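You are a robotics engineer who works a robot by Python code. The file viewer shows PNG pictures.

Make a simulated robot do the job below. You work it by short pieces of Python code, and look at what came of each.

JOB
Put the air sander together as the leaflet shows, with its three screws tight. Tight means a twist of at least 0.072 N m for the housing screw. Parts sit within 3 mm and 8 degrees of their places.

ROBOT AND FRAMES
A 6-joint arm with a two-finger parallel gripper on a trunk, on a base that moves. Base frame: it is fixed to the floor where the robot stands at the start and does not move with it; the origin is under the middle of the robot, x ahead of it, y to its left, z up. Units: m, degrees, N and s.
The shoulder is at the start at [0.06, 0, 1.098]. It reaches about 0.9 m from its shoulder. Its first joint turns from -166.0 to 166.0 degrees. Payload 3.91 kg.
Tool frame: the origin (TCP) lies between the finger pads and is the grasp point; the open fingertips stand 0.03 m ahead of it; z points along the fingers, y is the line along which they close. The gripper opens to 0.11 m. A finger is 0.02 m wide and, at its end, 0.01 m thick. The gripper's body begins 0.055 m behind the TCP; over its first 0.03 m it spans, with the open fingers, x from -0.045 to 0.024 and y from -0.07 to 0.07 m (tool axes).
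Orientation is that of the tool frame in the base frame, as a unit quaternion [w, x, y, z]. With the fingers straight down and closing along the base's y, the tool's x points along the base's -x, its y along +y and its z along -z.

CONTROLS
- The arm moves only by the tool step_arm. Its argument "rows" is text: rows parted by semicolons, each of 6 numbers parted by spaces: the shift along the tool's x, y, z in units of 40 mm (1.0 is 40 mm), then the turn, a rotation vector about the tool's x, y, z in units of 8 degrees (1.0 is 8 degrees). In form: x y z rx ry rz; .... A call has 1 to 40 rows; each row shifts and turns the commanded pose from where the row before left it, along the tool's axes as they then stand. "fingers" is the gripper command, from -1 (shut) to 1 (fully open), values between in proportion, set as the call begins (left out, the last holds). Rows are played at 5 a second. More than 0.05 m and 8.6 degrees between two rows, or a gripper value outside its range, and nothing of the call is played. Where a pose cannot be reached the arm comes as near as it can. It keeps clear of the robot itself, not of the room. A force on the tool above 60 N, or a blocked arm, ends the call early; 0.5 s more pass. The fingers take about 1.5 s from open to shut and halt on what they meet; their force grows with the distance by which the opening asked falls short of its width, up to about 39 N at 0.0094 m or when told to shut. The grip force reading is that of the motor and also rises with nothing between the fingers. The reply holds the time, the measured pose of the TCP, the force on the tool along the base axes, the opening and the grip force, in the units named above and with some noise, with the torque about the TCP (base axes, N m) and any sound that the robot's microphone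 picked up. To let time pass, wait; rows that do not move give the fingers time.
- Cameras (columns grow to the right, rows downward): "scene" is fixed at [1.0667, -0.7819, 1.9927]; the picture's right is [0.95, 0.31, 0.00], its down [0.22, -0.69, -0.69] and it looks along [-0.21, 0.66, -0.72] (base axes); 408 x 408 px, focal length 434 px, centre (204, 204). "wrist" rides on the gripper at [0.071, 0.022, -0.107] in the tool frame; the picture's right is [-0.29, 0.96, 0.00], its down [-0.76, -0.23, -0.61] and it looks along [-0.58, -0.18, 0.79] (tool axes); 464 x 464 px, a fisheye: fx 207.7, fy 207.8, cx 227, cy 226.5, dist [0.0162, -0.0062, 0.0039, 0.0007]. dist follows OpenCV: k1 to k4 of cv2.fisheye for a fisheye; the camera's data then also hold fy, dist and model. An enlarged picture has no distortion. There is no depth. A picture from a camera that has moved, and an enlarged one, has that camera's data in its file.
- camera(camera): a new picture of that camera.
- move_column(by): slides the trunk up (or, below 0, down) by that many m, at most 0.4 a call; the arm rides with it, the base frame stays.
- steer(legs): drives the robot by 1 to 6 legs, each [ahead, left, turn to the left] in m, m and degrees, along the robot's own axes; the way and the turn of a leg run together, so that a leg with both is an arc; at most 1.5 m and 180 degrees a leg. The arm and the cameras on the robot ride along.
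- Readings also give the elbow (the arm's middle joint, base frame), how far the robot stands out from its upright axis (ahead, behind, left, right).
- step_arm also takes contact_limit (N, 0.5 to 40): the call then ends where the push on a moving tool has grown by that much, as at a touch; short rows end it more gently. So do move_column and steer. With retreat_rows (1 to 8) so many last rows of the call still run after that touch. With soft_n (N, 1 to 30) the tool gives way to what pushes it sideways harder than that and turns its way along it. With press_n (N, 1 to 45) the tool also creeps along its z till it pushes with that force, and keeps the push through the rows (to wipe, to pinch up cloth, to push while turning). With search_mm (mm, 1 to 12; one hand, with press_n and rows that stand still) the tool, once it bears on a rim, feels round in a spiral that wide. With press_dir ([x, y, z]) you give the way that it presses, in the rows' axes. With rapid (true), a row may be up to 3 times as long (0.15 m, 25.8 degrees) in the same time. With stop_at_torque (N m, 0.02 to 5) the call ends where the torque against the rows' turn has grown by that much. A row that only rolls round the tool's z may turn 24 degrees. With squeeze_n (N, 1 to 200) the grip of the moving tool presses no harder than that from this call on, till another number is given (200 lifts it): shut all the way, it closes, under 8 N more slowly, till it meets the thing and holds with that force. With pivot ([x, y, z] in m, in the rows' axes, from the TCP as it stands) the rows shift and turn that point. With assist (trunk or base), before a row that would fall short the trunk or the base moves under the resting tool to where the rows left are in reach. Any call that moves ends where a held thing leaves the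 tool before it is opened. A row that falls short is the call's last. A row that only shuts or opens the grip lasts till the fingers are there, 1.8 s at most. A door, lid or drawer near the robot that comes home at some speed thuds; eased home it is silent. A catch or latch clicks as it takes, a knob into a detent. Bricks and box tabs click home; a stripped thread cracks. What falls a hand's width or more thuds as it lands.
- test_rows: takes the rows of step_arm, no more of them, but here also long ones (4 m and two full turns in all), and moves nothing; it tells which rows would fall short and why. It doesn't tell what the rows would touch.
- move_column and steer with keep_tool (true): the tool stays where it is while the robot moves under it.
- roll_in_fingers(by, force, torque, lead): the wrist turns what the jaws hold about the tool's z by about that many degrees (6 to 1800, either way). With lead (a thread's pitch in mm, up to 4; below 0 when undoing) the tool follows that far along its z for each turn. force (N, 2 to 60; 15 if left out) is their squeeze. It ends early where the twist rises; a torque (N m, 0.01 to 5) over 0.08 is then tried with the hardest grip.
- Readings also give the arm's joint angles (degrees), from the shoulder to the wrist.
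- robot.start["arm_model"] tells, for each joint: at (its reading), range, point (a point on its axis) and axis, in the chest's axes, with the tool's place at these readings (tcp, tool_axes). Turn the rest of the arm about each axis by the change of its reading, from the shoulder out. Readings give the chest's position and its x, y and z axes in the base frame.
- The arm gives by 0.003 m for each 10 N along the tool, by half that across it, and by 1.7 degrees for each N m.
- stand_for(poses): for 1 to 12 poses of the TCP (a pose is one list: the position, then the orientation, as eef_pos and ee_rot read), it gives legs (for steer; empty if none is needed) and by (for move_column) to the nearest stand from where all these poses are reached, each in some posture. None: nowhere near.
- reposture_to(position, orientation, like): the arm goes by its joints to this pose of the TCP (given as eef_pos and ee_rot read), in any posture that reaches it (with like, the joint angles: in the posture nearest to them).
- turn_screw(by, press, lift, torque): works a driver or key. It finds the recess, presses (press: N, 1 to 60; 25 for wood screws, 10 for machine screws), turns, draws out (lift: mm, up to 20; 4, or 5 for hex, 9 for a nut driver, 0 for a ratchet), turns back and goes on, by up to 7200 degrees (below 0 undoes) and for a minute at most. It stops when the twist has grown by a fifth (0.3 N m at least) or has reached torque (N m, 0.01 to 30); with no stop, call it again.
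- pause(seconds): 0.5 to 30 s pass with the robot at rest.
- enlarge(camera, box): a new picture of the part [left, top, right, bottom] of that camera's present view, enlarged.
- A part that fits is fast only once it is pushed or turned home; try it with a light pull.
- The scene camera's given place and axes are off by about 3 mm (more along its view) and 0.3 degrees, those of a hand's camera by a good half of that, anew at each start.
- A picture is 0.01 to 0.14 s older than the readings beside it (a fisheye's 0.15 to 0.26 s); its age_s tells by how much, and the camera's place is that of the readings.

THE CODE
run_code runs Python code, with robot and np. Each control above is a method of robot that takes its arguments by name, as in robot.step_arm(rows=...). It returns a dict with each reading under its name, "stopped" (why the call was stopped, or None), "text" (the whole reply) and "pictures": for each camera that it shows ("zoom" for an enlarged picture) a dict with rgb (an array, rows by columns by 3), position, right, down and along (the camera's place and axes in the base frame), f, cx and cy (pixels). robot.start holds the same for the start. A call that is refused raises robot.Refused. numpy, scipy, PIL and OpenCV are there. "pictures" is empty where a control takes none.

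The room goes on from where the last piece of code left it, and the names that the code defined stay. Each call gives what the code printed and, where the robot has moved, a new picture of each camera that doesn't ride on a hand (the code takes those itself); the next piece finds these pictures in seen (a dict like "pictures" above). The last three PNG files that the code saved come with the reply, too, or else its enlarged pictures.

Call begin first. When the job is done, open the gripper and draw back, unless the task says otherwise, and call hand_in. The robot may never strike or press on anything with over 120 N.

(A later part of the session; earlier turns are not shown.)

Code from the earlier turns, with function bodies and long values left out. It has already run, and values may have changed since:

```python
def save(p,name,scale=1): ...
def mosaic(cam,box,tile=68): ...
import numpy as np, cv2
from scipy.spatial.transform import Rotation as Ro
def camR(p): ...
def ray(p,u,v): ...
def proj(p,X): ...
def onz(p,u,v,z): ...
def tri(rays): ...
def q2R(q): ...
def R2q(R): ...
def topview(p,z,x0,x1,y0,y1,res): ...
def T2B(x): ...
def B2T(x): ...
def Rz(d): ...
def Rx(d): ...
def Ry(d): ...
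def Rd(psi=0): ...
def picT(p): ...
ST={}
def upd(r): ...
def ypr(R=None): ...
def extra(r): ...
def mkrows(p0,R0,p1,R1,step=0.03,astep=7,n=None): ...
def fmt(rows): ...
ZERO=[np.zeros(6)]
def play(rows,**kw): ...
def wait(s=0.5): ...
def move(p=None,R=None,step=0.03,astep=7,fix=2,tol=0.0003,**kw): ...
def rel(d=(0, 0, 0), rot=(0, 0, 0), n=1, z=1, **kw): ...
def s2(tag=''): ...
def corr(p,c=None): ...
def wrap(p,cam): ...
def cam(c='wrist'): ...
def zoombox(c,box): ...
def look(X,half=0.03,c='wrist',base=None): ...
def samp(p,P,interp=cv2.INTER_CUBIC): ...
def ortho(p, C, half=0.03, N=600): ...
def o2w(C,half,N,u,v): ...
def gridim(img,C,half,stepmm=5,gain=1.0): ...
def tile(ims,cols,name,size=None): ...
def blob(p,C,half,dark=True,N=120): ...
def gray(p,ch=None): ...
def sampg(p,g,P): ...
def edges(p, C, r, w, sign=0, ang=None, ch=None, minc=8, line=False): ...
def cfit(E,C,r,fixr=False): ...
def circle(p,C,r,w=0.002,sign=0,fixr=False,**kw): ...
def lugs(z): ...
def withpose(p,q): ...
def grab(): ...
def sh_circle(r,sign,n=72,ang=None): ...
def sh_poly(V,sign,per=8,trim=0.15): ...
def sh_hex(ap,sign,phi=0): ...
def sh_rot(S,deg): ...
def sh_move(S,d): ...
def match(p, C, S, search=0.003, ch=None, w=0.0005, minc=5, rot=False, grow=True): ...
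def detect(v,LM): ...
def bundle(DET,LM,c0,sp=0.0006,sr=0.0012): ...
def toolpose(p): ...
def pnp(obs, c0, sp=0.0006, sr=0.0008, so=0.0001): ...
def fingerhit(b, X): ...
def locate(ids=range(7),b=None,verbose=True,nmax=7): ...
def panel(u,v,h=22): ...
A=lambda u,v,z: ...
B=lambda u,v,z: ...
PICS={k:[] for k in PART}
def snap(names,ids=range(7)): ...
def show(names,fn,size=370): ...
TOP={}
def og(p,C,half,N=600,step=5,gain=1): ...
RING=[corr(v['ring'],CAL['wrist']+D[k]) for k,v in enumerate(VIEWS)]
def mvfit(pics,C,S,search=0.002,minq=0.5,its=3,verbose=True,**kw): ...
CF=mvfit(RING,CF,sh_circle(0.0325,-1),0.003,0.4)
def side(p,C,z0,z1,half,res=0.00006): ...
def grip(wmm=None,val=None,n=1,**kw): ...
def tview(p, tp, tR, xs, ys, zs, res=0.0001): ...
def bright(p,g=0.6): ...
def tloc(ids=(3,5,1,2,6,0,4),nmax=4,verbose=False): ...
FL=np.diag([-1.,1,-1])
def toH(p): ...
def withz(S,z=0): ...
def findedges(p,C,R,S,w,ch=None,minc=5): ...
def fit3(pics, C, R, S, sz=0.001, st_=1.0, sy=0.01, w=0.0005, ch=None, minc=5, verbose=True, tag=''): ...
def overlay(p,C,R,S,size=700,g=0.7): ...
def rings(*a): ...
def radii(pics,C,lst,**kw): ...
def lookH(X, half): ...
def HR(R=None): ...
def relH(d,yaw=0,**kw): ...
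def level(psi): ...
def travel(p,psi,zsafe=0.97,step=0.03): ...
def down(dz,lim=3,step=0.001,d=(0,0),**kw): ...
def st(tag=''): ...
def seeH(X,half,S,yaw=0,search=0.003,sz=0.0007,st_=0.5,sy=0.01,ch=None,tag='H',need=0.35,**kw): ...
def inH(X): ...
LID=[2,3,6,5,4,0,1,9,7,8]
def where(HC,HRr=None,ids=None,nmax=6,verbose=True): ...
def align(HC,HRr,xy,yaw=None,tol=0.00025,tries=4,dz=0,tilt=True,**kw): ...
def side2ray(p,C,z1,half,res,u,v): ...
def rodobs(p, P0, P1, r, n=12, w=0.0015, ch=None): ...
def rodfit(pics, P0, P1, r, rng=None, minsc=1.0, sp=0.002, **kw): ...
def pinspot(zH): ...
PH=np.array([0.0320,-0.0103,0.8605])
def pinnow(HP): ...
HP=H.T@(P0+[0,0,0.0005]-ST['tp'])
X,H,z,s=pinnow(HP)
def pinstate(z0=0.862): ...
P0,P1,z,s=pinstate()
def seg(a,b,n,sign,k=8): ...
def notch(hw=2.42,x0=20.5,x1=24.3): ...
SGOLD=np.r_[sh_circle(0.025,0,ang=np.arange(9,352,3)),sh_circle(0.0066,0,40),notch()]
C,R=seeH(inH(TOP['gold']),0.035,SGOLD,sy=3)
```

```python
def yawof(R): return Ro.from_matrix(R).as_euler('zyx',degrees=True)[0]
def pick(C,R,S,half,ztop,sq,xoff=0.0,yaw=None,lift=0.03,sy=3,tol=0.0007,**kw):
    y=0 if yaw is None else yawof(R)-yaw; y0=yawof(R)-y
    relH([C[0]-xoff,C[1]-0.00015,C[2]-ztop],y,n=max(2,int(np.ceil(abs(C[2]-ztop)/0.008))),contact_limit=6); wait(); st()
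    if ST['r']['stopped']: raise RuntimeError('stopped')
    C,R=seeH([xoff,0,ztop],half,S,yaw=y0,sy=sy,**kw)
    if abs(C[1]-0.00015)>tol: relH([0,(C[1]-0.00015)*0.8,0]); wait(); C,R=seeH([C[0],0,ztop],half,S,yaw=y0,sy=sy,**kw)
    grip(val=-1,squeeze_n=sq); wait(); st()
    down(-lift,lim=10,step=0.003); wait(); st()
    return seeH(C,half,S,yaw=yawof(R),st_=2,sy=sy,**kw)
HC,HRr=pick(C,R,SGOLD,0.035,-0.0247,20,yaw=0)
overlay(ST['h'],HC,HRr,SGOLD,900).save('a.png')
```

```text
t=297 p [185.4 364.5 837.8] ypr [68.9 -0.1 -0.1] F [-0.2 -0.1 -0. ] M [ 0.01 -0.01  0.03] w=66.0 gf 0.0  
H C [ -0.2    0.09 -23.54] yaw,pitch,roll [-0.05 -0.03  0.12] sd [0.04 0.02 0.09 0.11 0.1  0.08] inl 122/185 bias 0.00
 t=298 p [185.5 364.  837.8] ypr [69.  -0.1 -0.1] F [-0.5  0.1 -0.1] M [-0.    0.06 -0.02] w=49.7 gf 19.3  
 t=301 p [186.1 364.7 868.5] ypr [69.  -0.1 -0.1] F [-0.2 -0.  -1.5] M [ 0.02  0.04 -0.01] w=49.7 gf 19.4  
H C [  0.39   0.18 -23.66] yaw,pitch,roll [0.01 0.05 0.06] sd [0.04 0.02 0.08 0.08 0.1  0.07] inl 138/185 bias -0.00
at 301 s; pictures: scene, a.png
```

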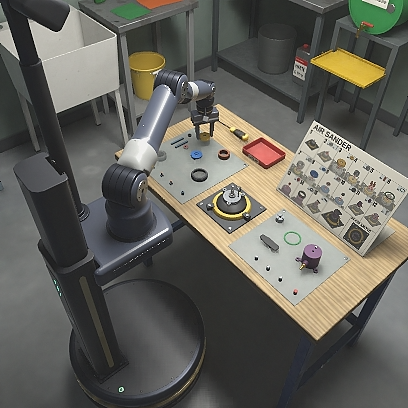

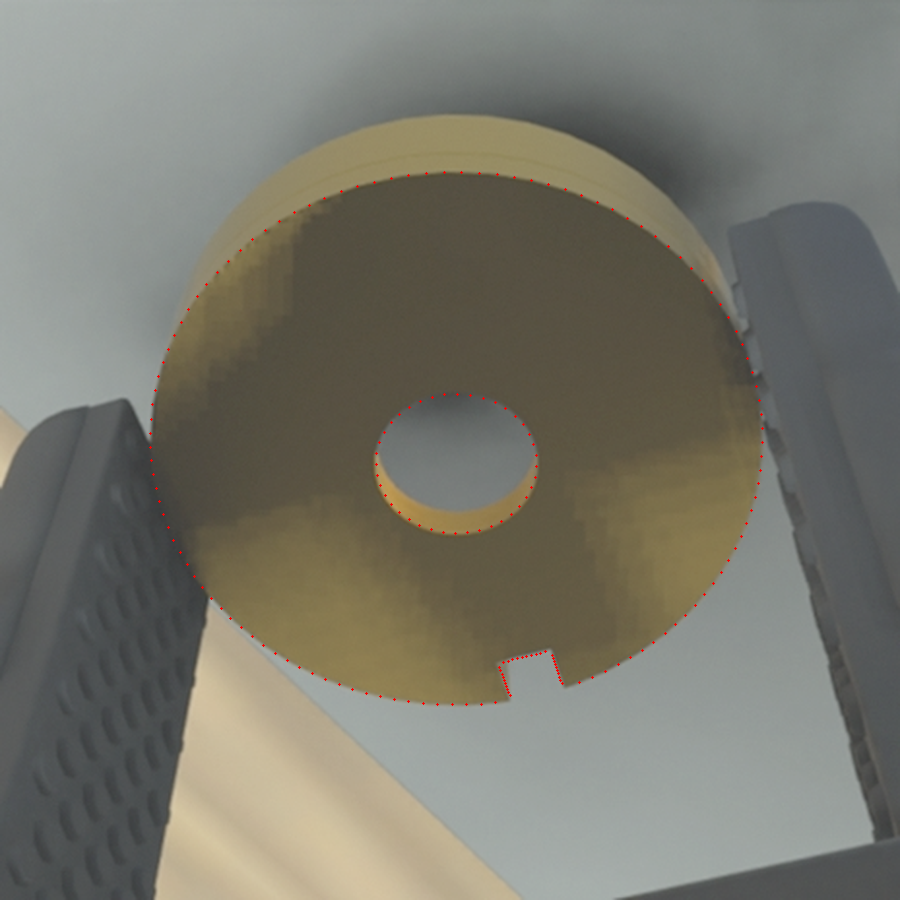

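```python
def align(HC,HRr,xy,yaw=None,tol=0.0003,tries=4,tilt=True,g0=0.9,**kw):
    kw.setdefault('verbose',False)
    for i in range(tries):
        X,Rw=where(HC,HRr,**kw); e=np.r_[np.array(xy)[:2]-X[:2],0]; ang=Ro.from_matrix(Rw).as_euler('zyx',degrees=True)
        rv=np.degrees(np.cross(Rw[:,2],[0,0,1]))*tilt
        if yaw is not None: rv[2]=(yaw-ang[0]+180)%360-180
        print('  part',np.round(X*1000,2),'ypr',np.round(ang,2),'err',np.round(e[:2]*1000,2))
        if (np.linalg.norm(e)<tol and np.linalg.norm(rv)<0.5) or i==tries-1: break
        if np.linalg.norm(rv)<0.35: rv*=0
        g=g0 if (i==0 or np.linalg.norm(e)>0.0015) else 0.45
        arm=X-ST['tp']; d=e*g+arm-Ro.from_rotvec(np.radians(rv)).as_matrix()@arm
        R=ST['R']; R1=Ro.from_rotvec(np.radians(rv)).as_matrix()@R
        play(mkrows(np.zeros(3),R,d+[0,0,0.0015],R1)+mkrows(np.zeros(3),R1,np.array([0,0,-0.0015]),R1,n=2)+ZERO); wait()
    return X,Rw
PINYAW=-44.55
travel(np.r_[CF[:2],0.953]-Rz(PINYAW)@[HC[0],HC[1],0],PINYAW,zsafe=0.975); wait(); st()
HC,HRr=seeH(HC,0.035,SGOLD,st_=2,sy=3)
X,Rw=align(HC,HRr,CF,PINYAW,verbose=True)
s=look(X,0.05,'scene'); tile([overlay(ST['h'],HC,HRr,SGOLD),overlay(s,X,Rw,SGOLD)],2,'a.png')
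```

```text
t=309 p [ 15.2   4.7 953.2] ypr [-45.1   0.2   0. ] F [-0.2 -0.1 -1.2] M [ 0.    0.01 -0.03] w=49.7 gf 19.4  
H C [  0.26   0.26 -23.35] yaw,pitch,roll [0.01 0.13 0.1 ] sd [0.04 0.02 0.07 0.08 0.09 0.07] inl 137/185 bias -0.00
locate [2, 3, 6, 4, 0, 1] res mrad [0.03 0.01 0.02 0.04 0.02 0.05] tcp [ 15.25   5.39 952.99] ypr [-44.99   0.08  -0.12]
  part [ 15.59   5.35 929.64] ypr [-44.98   0.11   0.05] err [0.44 0.24]
locate [2, 3, 6, 4, 0, 9] res mrad [0.13 0.05 0.03 0.05 0.03 0.04] tcp [ 15.66   5.4  953.27] ypr [-44.5   -0.28  -0.45]
  part [ 16.14   5.23 929.93] ypr [-44.48  -0.25  -0.28] err [-0.11  0.36]
locate [2, 3, 6, 4, 0, 1] res mrad [0.14 0.05 0.06 0.03 0.03 0.02] tcp [ 14.86   5.92 953.33] ypr [-44.49  -0.15   0.23]
  part [ 15.29   6.02 929.98] ypr [-44.48  -0.13   0.4 ] err [ 0.74 -0.44]
locate [2, 3, 6, 4, 0, 9] res mrad [0.1  0.11 0.02 0.04 0.05 0.12] tcp [ 15.6    5.87 953.62] ypr [-44.49   0.16  -0.18]
  part [ 15.9    5.8  930.27] ypr [-44.48   0.19  -0.01] err [ 0.13 -0.22]
at 314 s; pictures: scene, a.png
```

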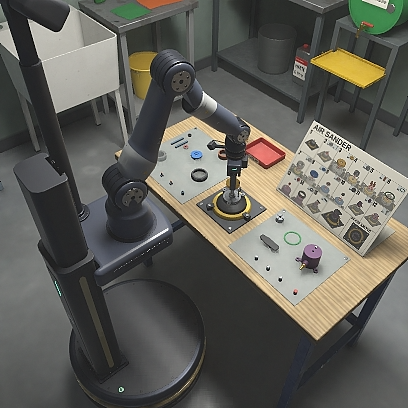

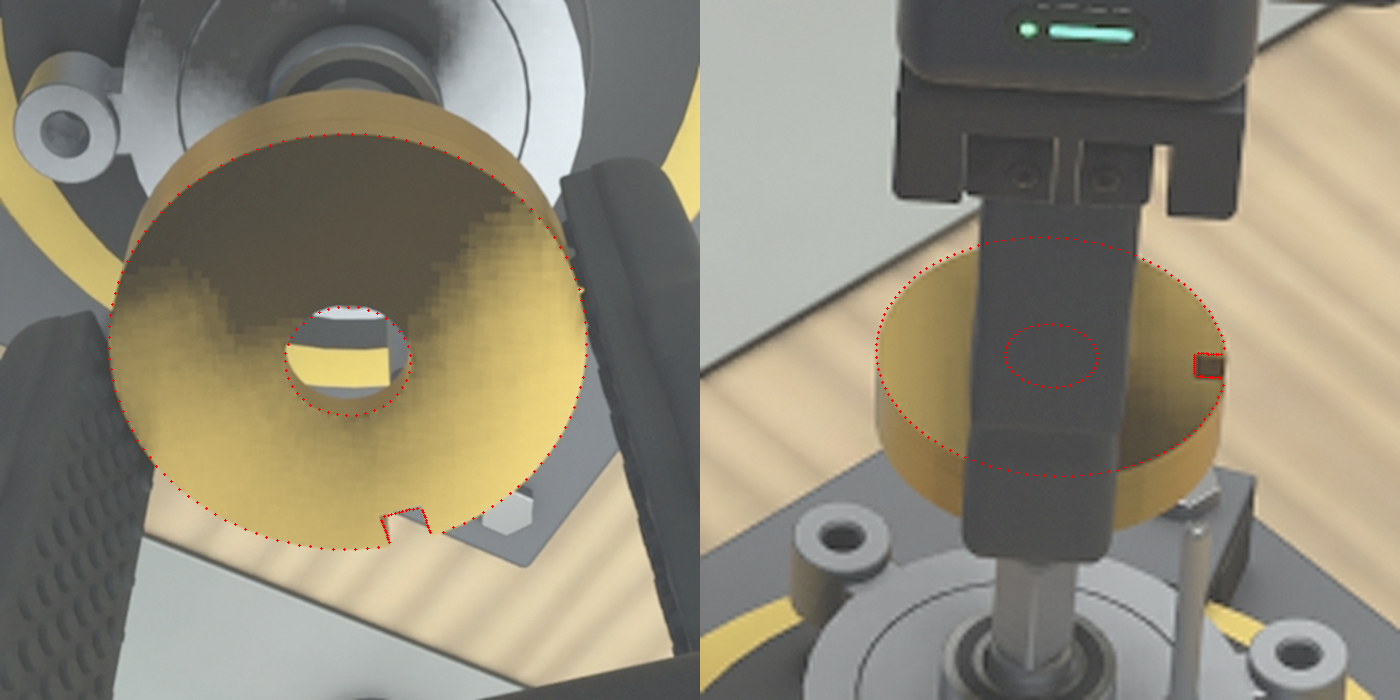

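```python
def stage(ztop,HC,HRr,xy=None,yaw=None,lim=3,step=0.001,al=True,**kw):
    X,Rw=align(HC,HRr,CF if xy is None else xy,yaw,**kw) if al else where(HC,HRr,verbose=False)
    r=down(X[2]-ztop,lim=lim,step=step); wait(); st()
    X,Rw=where(HC,HRr,verbose=False); print('  now',np.round(X*1000,2),np.round(Ro.from_matrix(Rw).as_euler('zyx',degrees=True),2))
    return (not r['stopped']) and abs(X[2]-ztop)<0.0012
ok=stage(0.9125,HC,HRr,yaw=PINYAW,al=False)
if ok: ok=stage(0.883,HC,HRr,yaw=PINYAW,tol=0.0004,tries=3,g0=0.6)
if ok: ok=stage(0.873,HC,HRr,yaw=PINYAW,al=False,step=0.0006)
C,R=seeH(HC,0.035,SGOLD,st_=2,sy=3); X,Rw=where(C,R)
s=look(X,0.05,'scene'); tile([overlay(ST['h'],C,R,SGOLD),overlay(s,X,Rw,SGOLD)],2,'a.png')
```

```text
t=318 p [ 15.6   5.8 934.7] ypr [-44.4   0.2  -0.3] F [-0.1  0.  -1.7] M [0.03 0.02 0.  ] w=49.7 gf 19.4  
  now [ 16.22   5.66 911.8 ] [-44.48   0.25   0.03]
  part [ 16.22   5.66 911.8 ] ypr [-44.48   0.25   0.03] err [-0.19 -0.08]
 t=325 p [ 15.5   5.  907. ] ypr [-44.4   0.2  -0.3] F [ 0.2 -0.1 -1.8] M [0.02 0.02 0.01] w=49.7 gf 19.3  
  now [ 16.12   5.62 882.75] [-44.48   0.26   0.03]
 t=330 p [ 15.9   4.9 896.5] ypr [-44.4   0.2  -0.3] F [-0.  -0.4 -1.7] M [-0.01  0.02 -0.01] w=49.7 gf 19.5  
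  now [ 15.79   5.53 872.96] [-44.48   0.21  -0.  ]
H C [  0.4    0.15 -23.7 ] yaw,pitch,roll [-0.03  0.1  -0.33] sd [0.05 0.02 0.09 0.1  0.11 0.1 ] inl 100/185 bias 0.00
locate [2, 3, 6, 4, 0, 7] res mrad [0.26 0.03 0.22 0.07 0.03 0.11] tcp [ 15.5    5.59 896.31] ypr [-44.49   0.18  -0.17]
at 330 s; pictures: scene, a.png
```

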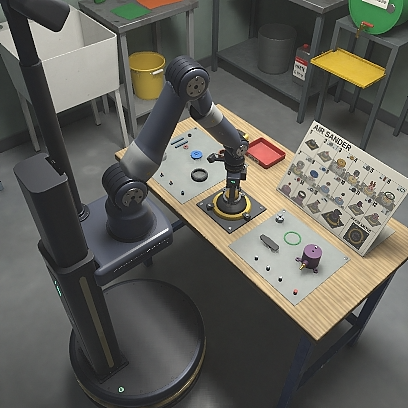

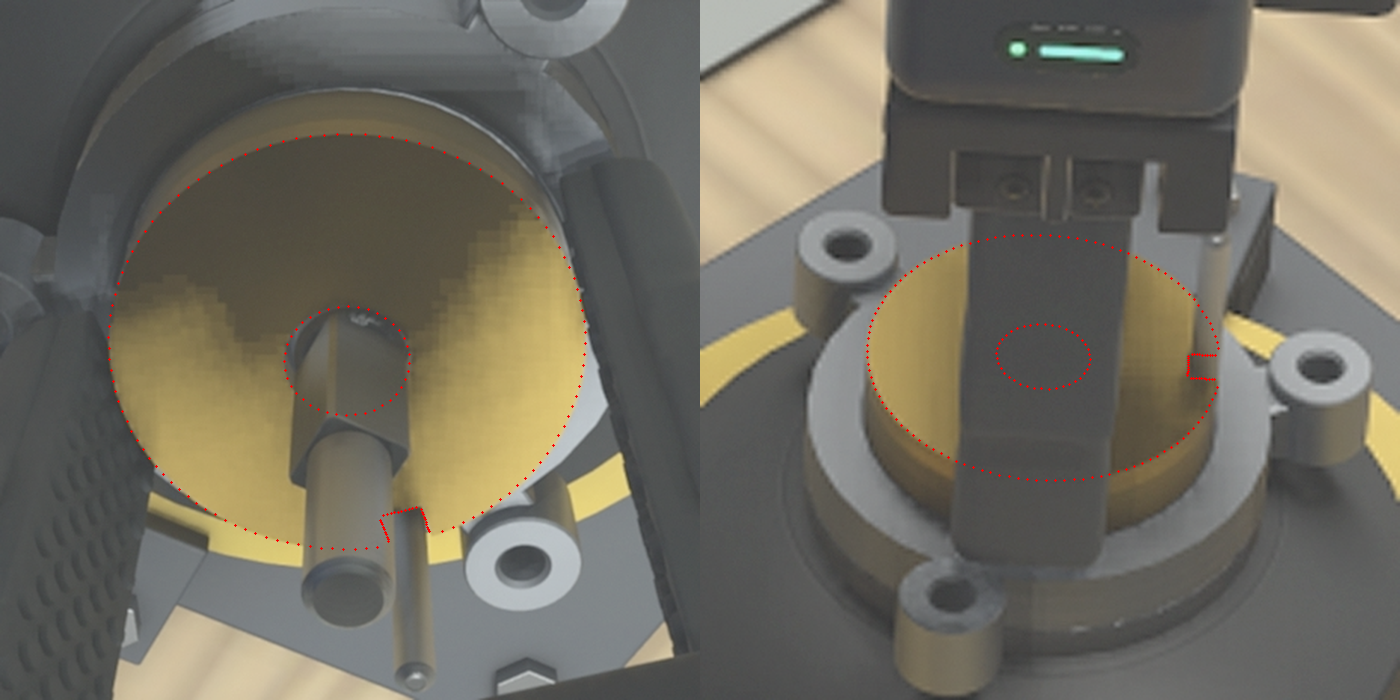

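```python
r=down(0.003,lim=7,step=0.0005); wait(); st()
X,Rw=where(C,R); print(X*1000)
rel((0,0,0.001)); grip(57); wait(); st()
rel((0,0,0.07),n=7); wait(); st()
def check(X,yaw,S,half,ch=None,sy=3):
    tloc(LID,6,True); z=corr(look(X,half,base=ST['b']),ST['c']); s=look(X,max(half*1.3,0.04),'scene')
    C,R=fit3([z,s],X,Rz(yaw),S,sz=0.002,st_=3,sy=sy,tag='seated',ch=ch,w=0.0007)
    tile([overlay(z,C,R,S),overlay(s,C,R,S)],2,'a.png'); return C,R
C,R=check(np.r_[CF[:2],0.872],PINYAW,SGOLD,0.038)
```

```text
t=332 p [ 16.1   4.9 896.5] ypr [-44.4   0.2  -0.3] F [-0.1  0.3 -1. ] M [ 0.   -0.02  0.  ] w=49.7 gf 18.8  
locate [2, 3, 6, 4, 0, 7] res mrad [0.26 0.03 0.21 0.07 0.03 0.1 ] tcp [ 15.66   5.56 896.29] ypr [-44.49   0.19  -0.17]
[ 15.9831   5.3128 872.5945]
 t=334 p [ 16.1   6.4 897. ] ypr [-44.4   0.2  -0.3] F [ 0.  -0.5  0.3] M [-0.01  0.01  0.02] w=56.5 gf 0.0  
 t=336 p [ 14.6   6.  967.8] ypr [-44.4   0.2  -0.3] F [-0.2 -0.1  0. ] M [ 0.03 -0.01 -0.01] w=56.5 gf 0.1  
locate [2, 3, 6, 5, 4, 0] res mrad [0.03 0.05 0.02 0.03 0.03 0.02] tcp [ 14.69   6.   967.74] ypr [-44.49   0.21  -0.2 ]
seated C [ 15.95   5.35 872.66] yaw,pitch,roll [-43.93  -0.25  -0.18] sd [0.01 0.01 0.02 0.06 0.06 0.08] inl 265/370 bias 0.00
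at 336 s; pictures: scene, a.png
```

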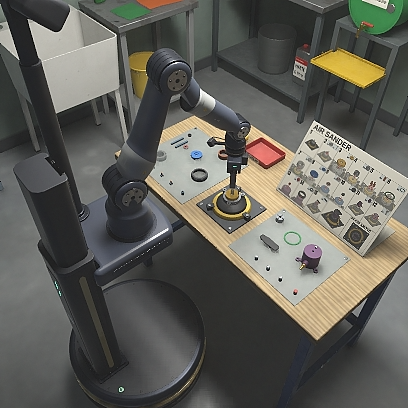

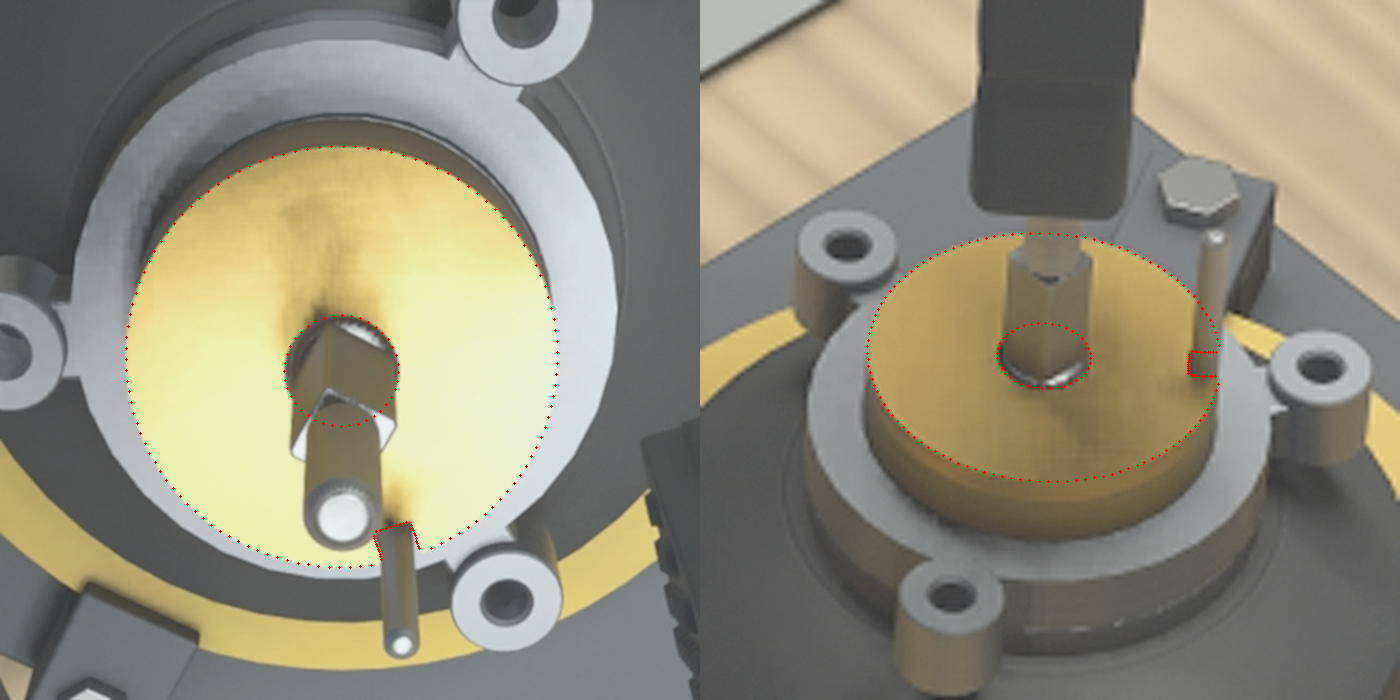

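```python
def rotor_shape(h=4.75,sw=1.9,x0=7.6):
    q=np.r_[sh_circle(0.015,0,ang=np.arange(11,80,4)),seg((h,-h+.7),(h,h-.7),(1,0),0,10),seg((x0+.6,sw),(14.2,sw),(0,1),0,7),seg((x0+.6,-sw),(14.2,-sw),(0,-1),0,7),seg((x0,-sw+.5),(x0,sw-.5),(1,0),0,4)]
    return np.concatenate([sh_rot(q,k*90) for k in range(4)])
SROT=rotor_shape()
C=mvfit(PICS['rotor'],TOP['rotor'],sh_rot(SROT,1.8),0.002,0.3,rot=True,grow=False); TOP['rotor']=C
grip(44)
travel([*C[:2],0.875],-43,zsafe=0.97); wait(); st()
C,R=seeH(inH(TOP['rotor']),0.024,SROT,yaw=45,sy=3)
SQ=sh_poly(np.array([[1,1],[-1,1],[-1,-1],[1,-1]])*0.00435,0)
tile([overlay(ST['h'],C,R,SROT,800)]+[og(RING[k],np.r_[CF[:2],0.891],0.008,400,1) for k in (0,7)],3,'a.png')
```

```text
[ 108.07 -157.72  821.25] n 3 err [0.08 0.09 0.01] grow 0.0 turn -0.01
 t=342 p [ 107.3 -157.7  875.4] ypr [-43.   -0.1  -0.2] F [ 0.2 -0.1  0.3] M [-0.02  0.02  0.01] w=43.5 gf 0.0  
H C [ -0.13   0.38 -52.42] yaw,pitch,roll [44.66  0.06 -0.13] sd [0.08 0.03 0.18 0.22 0.17 0.08] inl 148/184 bias -0.00
at 342 s; pictures: scene
```

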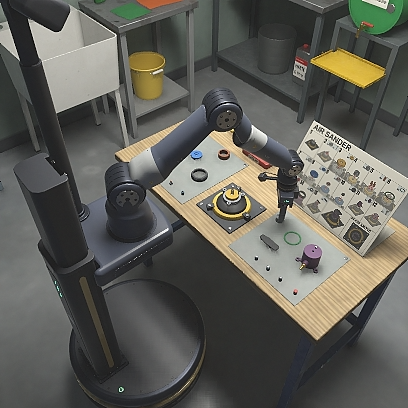

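View /workdir/runs/start0/a.png

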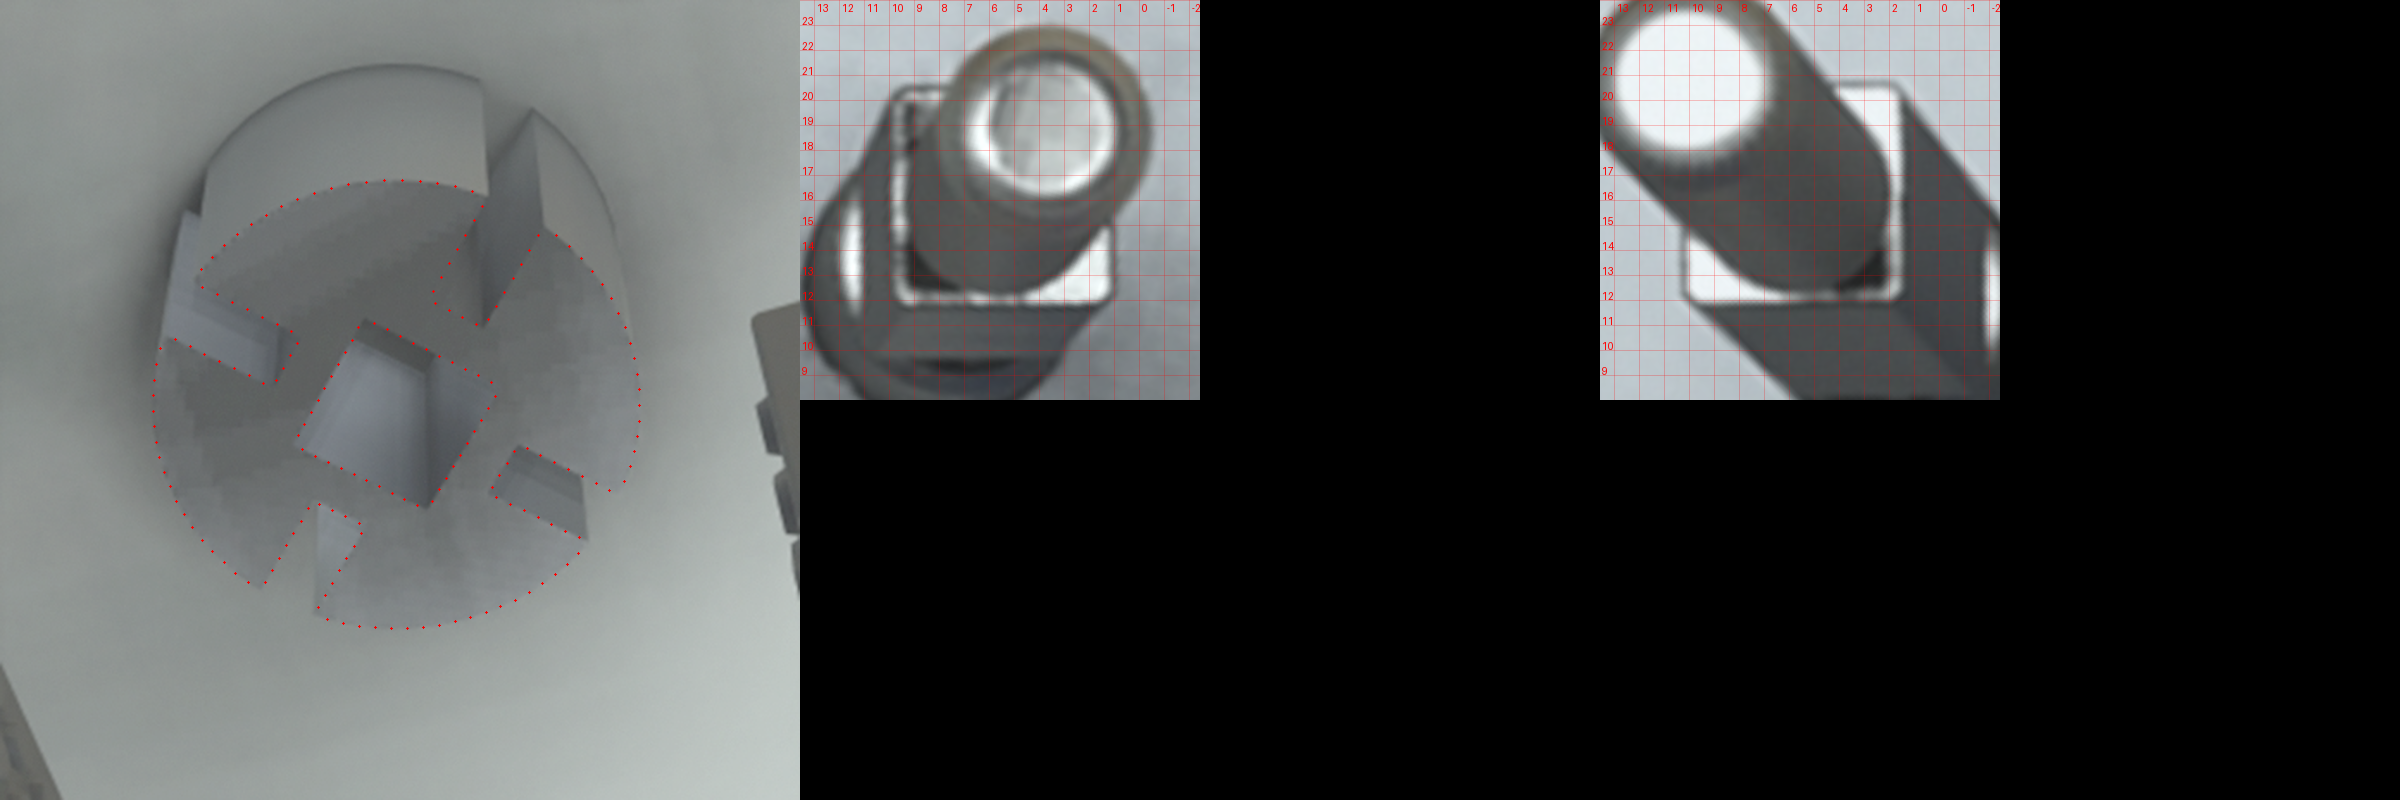

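```python
for p in PICS['rotor']:
    o=[]
    for sel in (slice(0,18),slice(18,28),slice(28,42),slice(42,46)):
        S=sh_rot(np.concatenate([SROT[k*46:(k+1)*46][sel] for k in range(4)]),1.8); m=match(p,TOP['rotor'],S,0); o.append(round(m[2]*1000,3) if m else None)
    print(o)
tile([overlay(ST['h'],C,R,SROT,800)]+[og(RING[k],np.r_[CF[:2],0.891],0.008,400,1) for k in (0,7)],3,'b.png')
```

```text
[np.float64(0.029), np.float64(-0.029), np.float64(-0.035), np.float64(-0.04)]
[np.float64(0.023), np.float64(-0.026), np.float64(-0.029), np.float64(-0.05)]
[np.float64(0.012), np.float64(-0.041), np.float64(-0.045), np.float64(-0.035)]
at 342 s; pictures: none, as the robot has not moved
```

```python
SROT=rotor_shape(4.73,1.87,7.57); 
for k in range(4): SROT[k*46:k*46+18,:2]*=15.03/15
HC,HRr=pick(C,R,SROT,0.024,-0.0195,20,yaw=45)
travel(np.r_[CF[:2],0.957]-Rz(-44.8)@[HC[0],HC[1],0],-44.8,zsafe=0.98); wait(); st()
def joint(HC,HRr,S,half,sy=3,ch=None,st_=2,show=True):
    # the held part's pose from the wrist and the scene camera together
    X,Rw=where(HC,HRr); z=corr(look(X,half,base=ST['b']),ST['c']); s=look(X,max(half*1.2,0.04),'scene')
    X,Rw=fit3([z,s],X,Rw,S,sz=0.001,st_=st_,sy=sy,tag='joint',ch=ch); H=ST['tR']@FL
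    if show: tile([overlay(z,X,Rw,S),overlay(s,X,Rw,S)],2,'a.png')
    HC=H.T@(X-ST['tp']); HRr=H.T@Rw; print('in hand',np.round(HC*1000,2),np.round(Ro.from_matrix(HRr).as_euler('zyx',degrees=True),2)); return HC,HRr
HC,HRr=seeH(HC,0.024,SROT,yaw=45,st_=1,sy=3)
HC,HRr=joint(HC,HRr,SROT,0.024,st_=1)
```

```text
t=344 p [ 107.7 -157.7  842.7] ypr [-43.5   0.   -0.2] F [-0.1 -0.1  0.1] M [ 0.    0.01 -0.03] w=43.5 gf 0.1  
H C [ -0.34  -0.19 -19.85] yaw,pitch,roll [45.2   0.26  0.13] sd [0.07 0.02 0.12 0.16 0.13 0.08] inl 153/184 bias -0.00
 t=346 p [ 107.7 -157.7  843. ] ypr [-43.4   0.2  -0.1] F [-0.7  0.6  0. ] M [ 0.03  0.01 -0.01] w=29.0 gf 18.8  
 t=349 p [ 107.6 -158.2  871.7] ypr [-43.4   0.2  -0.1] F [-0.3  0.1 -0.2] M [0.03 0.01 0.03] w=29.0 gf 18.8  
H C [ -0.91   0.08 -20.14] yaw,pitch,roll [45.14  0.36  0.23] sd [0.1  0.03 0.17 0.19 0.15 0.08] inl 137/184 bias 0.00
 t=354 p [ 15.7   7.  958. ] ypr [-44.8   0.2   0.1] F [-0.2 -0.3 -1. ] M [0.01 0.02 0.  ] w=29.0 gf 19.0  
H C [ -0.87   0.06 -20.23] yaw,pitch,roll [45.12  0.33  0.06] sd [0.1  0.03 0.18 0.21 0.16 0.09] inl 132/184 bias 0.00
locate [2, 3, 6, 4, 0, 9] res mrad [0.08 0.06 0.05 0.01 0.04 0.03] tcp [ 15.72   6.77 957.13] ypr [-44.88   0.16   0.08]
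joint C [ 15.08   7.52 937.03] yaw,pitch,roll [0.12 0.49 0.26] sd [0.01 0.02 0.03 0.13 0.14 0.09] inl 159/368 bias 0.00
in hand [ -0.92   0.1  -20.1 ] [45.    0.36 -0.1 ]
at 354 s; pictures: scene, a.png
```

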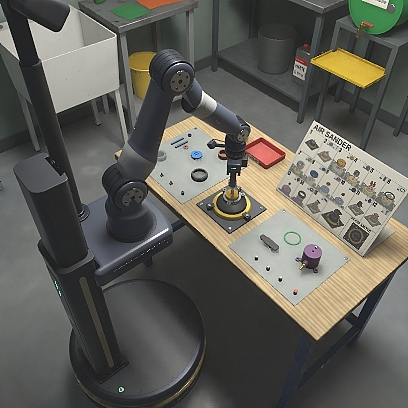

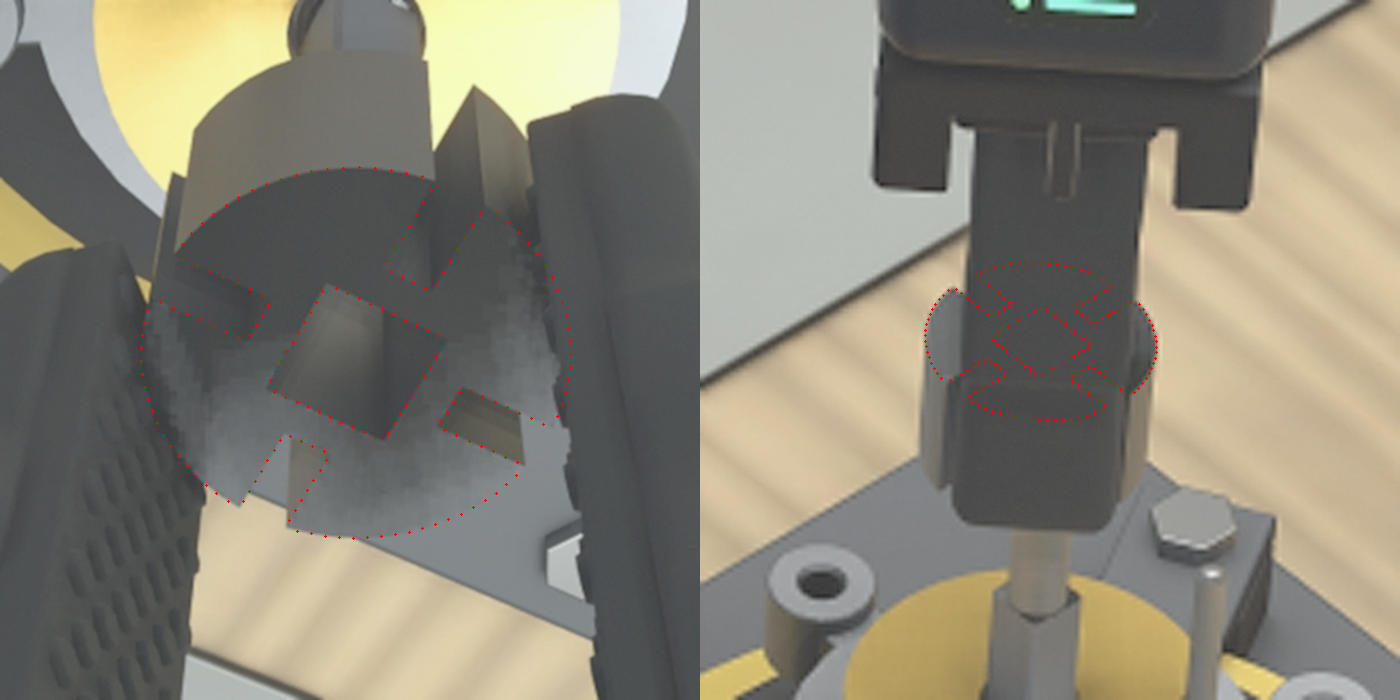

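```python
HRr=Rz(45.05)@Ry(0)  # keep the measured turn; the tilt is within the noise
HB=HC+[0,0,0]
ok=stage(0.9145,HC,HRr,yaw=0.22)
if ok: ok=stage(0.8935,HC,HRr,yaw=0.22,tol=0.0003,tries=3,g0=0.6,step=0.0007)
C,R=seeH(HC,0.024,SROT,yaw=45,st_=1,sy=3); X,Rw=where(C,R)
s=look(X,0.04,'scene'); tile([overlay(ST['h'],C,R,SROT),overlay(s,X,Rw,SROT)],2,'a.png')
```

```text
part [ 15.09   7.52 937.03] ypr [0.17 0.16 0.08] err [ 0.94 -1.93]
  part [ 16.31   5.49 937.77] ypr [0.18 0.14 0.07] err [-0.28  0.09]
 t=361 p [ 17.2   4.6 933.9] ypr [-44.8   0.2   0.1] F [-0.2  0.1 -0.8] M [ 0.07 -0.    0.  ] w=29.0 gf 18.9  
  now [ 16.35   5.7  913.36] [0.17 0.15 0.09]
  part [ 16.36   5.7  913.36] ypr [0.17 0.16 0.09] err [-0.33 -0.12]
  part [ 16.4    5.17 912.7 ] ypr [0.17 0.16 0.09] err [-0.37  0.42]
  part [ 15.71   5.67 912.88] ypr [0.18 0.15 0.09] err [ 0.32 -0.09]
 t=368 p [ 16.6   3.9 926.2] ypr [-44.9   0.   -0.2] F [ 0.4 -2.3 -0.2] M [-0.1  -0.03  0.01] w=29.0 gf 19.0  
  now [ 15.8    5.78 905.82] [ 0.16  0.11 -0.06]
H C [ -0.88   0.06 -20.2 ] yaw,pitch,roll [45.13  0.28  0.01] sd [0.1  0.04 0.18 0.21 0.16 0.09] inl 117/184 bias 0.00
locate [2, 3, 6, 4, 0, 9] res mrad [0.13 0.04 0.05 0.01 0.01 0.01] tcp [ 16.42   5.08 925.92] ypr [-44.89   0.12  -0.06]
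at 368 s; pictures: scene, a.png
```

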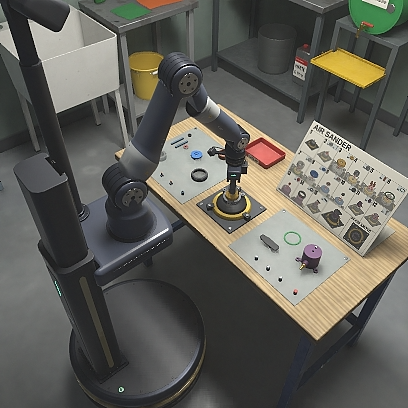

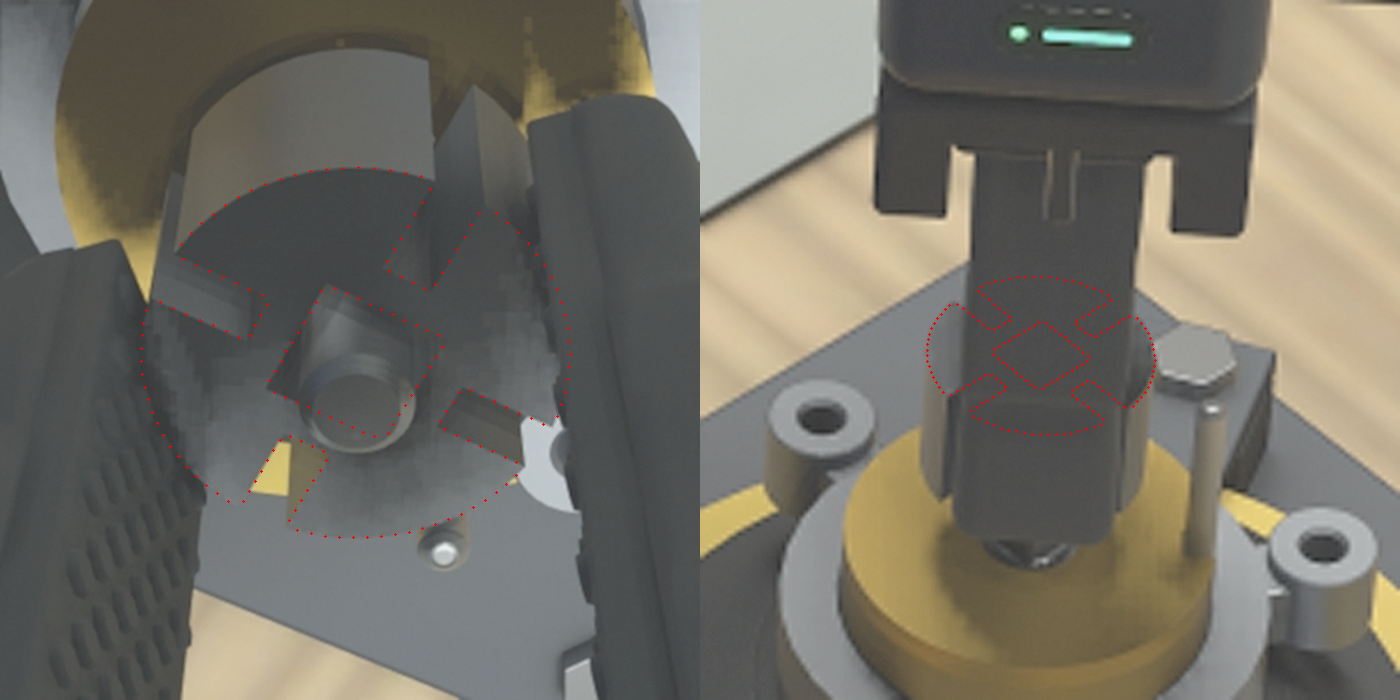

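```python
r=down(0.002,lim=6,d=(0,-0.0005)); print(r['stopped']); wait(); st()
r=down(0.0105,lim=6,step=0.0007); print(r['stopped']); wait(); st()
X,Rw=where(HC,HRr); print(X*1000)
```

```text
None
 t=369 p [ 16.8   4.1 923.4] ypr [-44.9   0.2   0.1] F [ 0.1  0.4 -1.3] M [-0.01 -0.02  0.02] w=29.0 gf 19.6  
None
 t=373 p [ 15.9   4.7 914.1] ypr [-44.9   0.1   0.1] F [ 2.5  0.1 -0. ] M [-0.01 -0.03 -0.01] w=29.0 gf 18.9  
locate [2, 3, 6, 4, 0, 9] res mrad [0.03 0.02 0.03 0.02 0.   0.05] tcp [ 16.33   4.54 913.61] ypr [-44.89   0.01   0.07]
[ 15.7428   5.2861 893.5027]
at 373 s; pictures: scene, 1304_zoom.png, 1305_zoom.png, 1306_zoom.png
```

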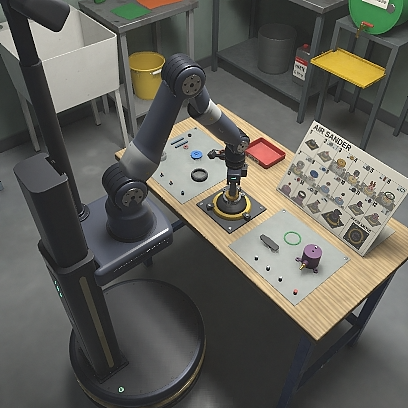

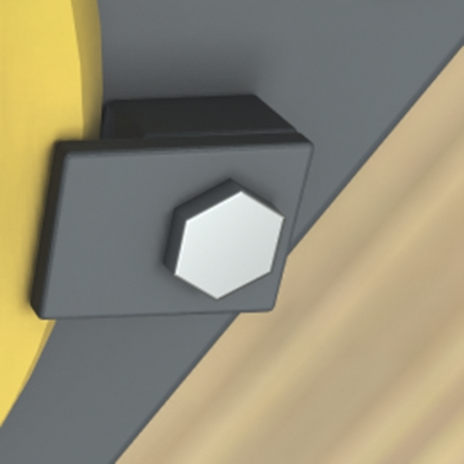

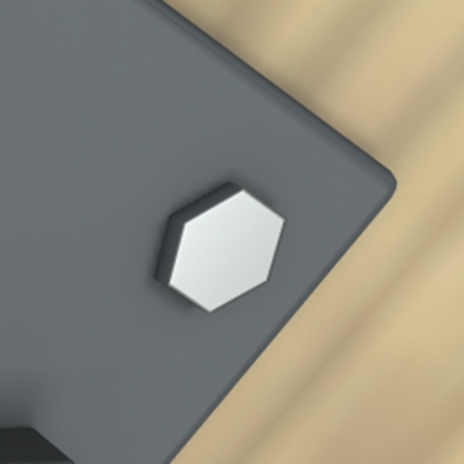

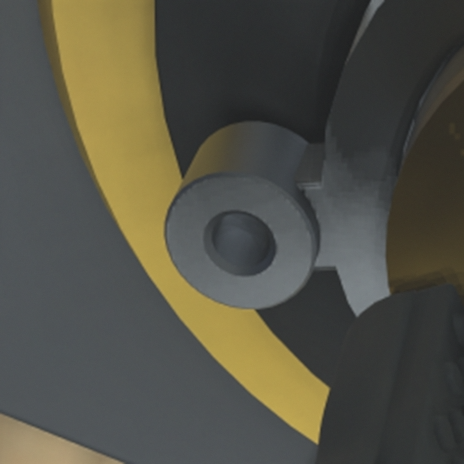

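```python
r=down(0.0035,lim=7,step=0.0005,d=(0.0003,0)); print(r['stopped']); wait(); st()
X,Rw=where(HC,HRr); print(X*1000)
rel((0,0,0.001)); grip(38); wait(); st()
rel((0,0,0.05),n=5); wait(); st()
C,R=check(np.r_[CF[:2],0.8925],0.22,SROT,0.028); ROT=(C,yawof(R))
```

```text
stopped in row 8: the force on the tool changed by as much as was asked; the commanded pose now lies on the row's line, as far along as the tool got
 t=376 p [ 17.    4.4 913.2] ypr [-44.9   0.1   0.2] F [ 0.6  0.8 -1.2] M [ 0.02 -0.03 -0.02] w=29.0 gf 18.9  
locate [2, 3, 6, 4, 0, 9] res mrad [0.13 0.04 0.09 0.03 0.03 0.1 ] tcp [ 16.4    4.52 912.42] ypr [-44.89   0.12   0.11]
[ 15.7726   5.2812 892.3164]
 t=378 p [ 17.8   4.5 914.5] ypr [-44.9   0.2   0.1] F [-0.3 -0.1 -0.5] M [0.02 0.   0.  ] w=37.8 gf 0.0  
 t=380 p [ 17.2   4.7 964. ] ypr [-44.9   0.2   0.1] F [ 0.  -0.4  0.5] M [ 0.01 -0.02  0.02] w=37.8 gf 0.0  
locate [2, 3, 6, 4, 0, 1] res mrad [0.02 0.   0.02 0.04 0.02 0.03] tcp [ 16.58   4.39 963.55] ypr [-44.89   0.19   0.1 ]
seated C [ 15.78   5.4  892.22] yaw,pitch,roll [0.23 0.14 0.45] sd [0.01 0.01 0.02 0.1  0.09 0.05] inl 252/368 bias -0.00
at 380 s; pictures: scene, a.png
```

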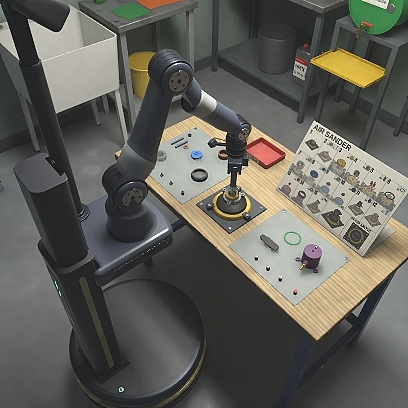

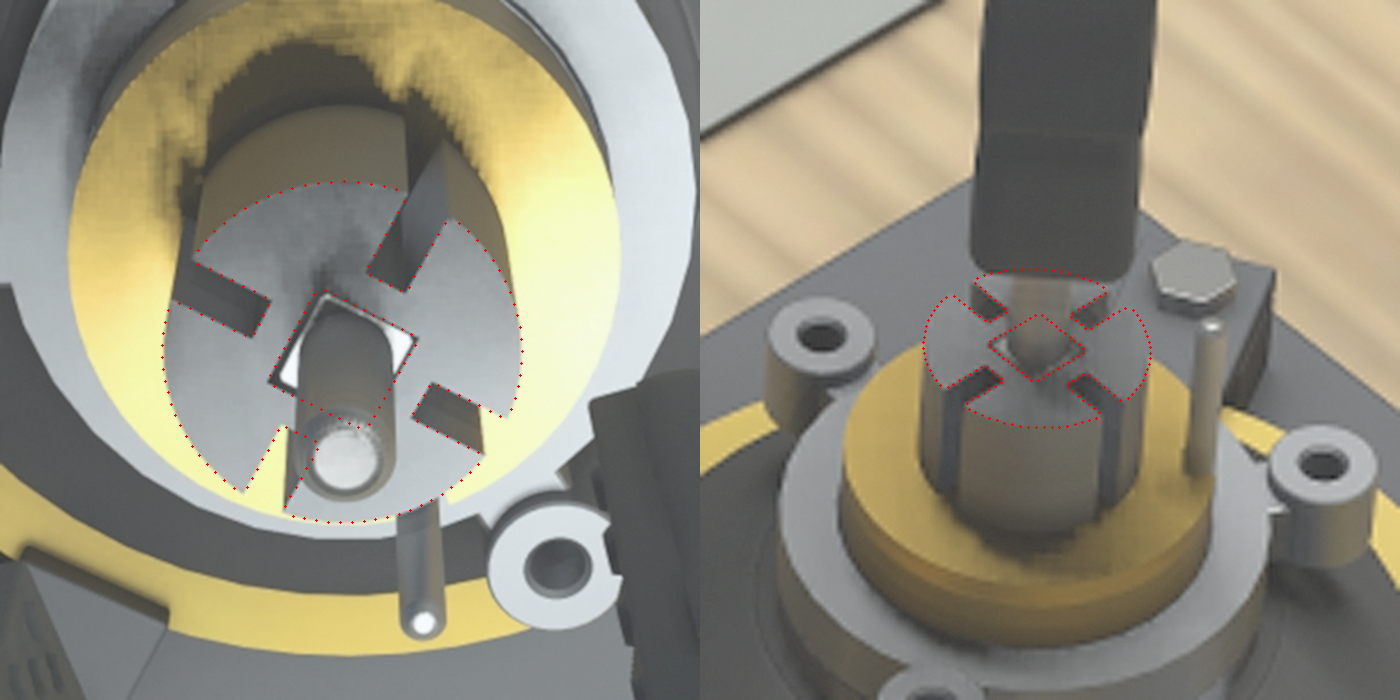

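```python
grip(14)
travel([-0.085,0.251+0.0055,0.868],90,zsafe=0.965); wait(); st()
tloc([2,6,0,4,3,5],5,True); z=corr(look(TOP['v4']-[0,0,0.008],0.018,base=ST['b']),ST['c']); s=look(TOP['v4']-[0,0,0.008],0.04,'scene')
tile([bright(z,0.8)['rgb'],s['rgb']]+[og(p,TOP['v4'],0.008,464,1) for p in PICS['v4']+[z]],3,'a.png',600)
```

```text
t=388 p [-84.4 258.2 868.9] ypr [90.2 -0.1  0.1] F [ 0.  -0.   0.1] M [-0.03  0.01 -0.03] w=14.4 gf 0.0  
no landmarks
at 388 s; pictures: scene, a.png
```

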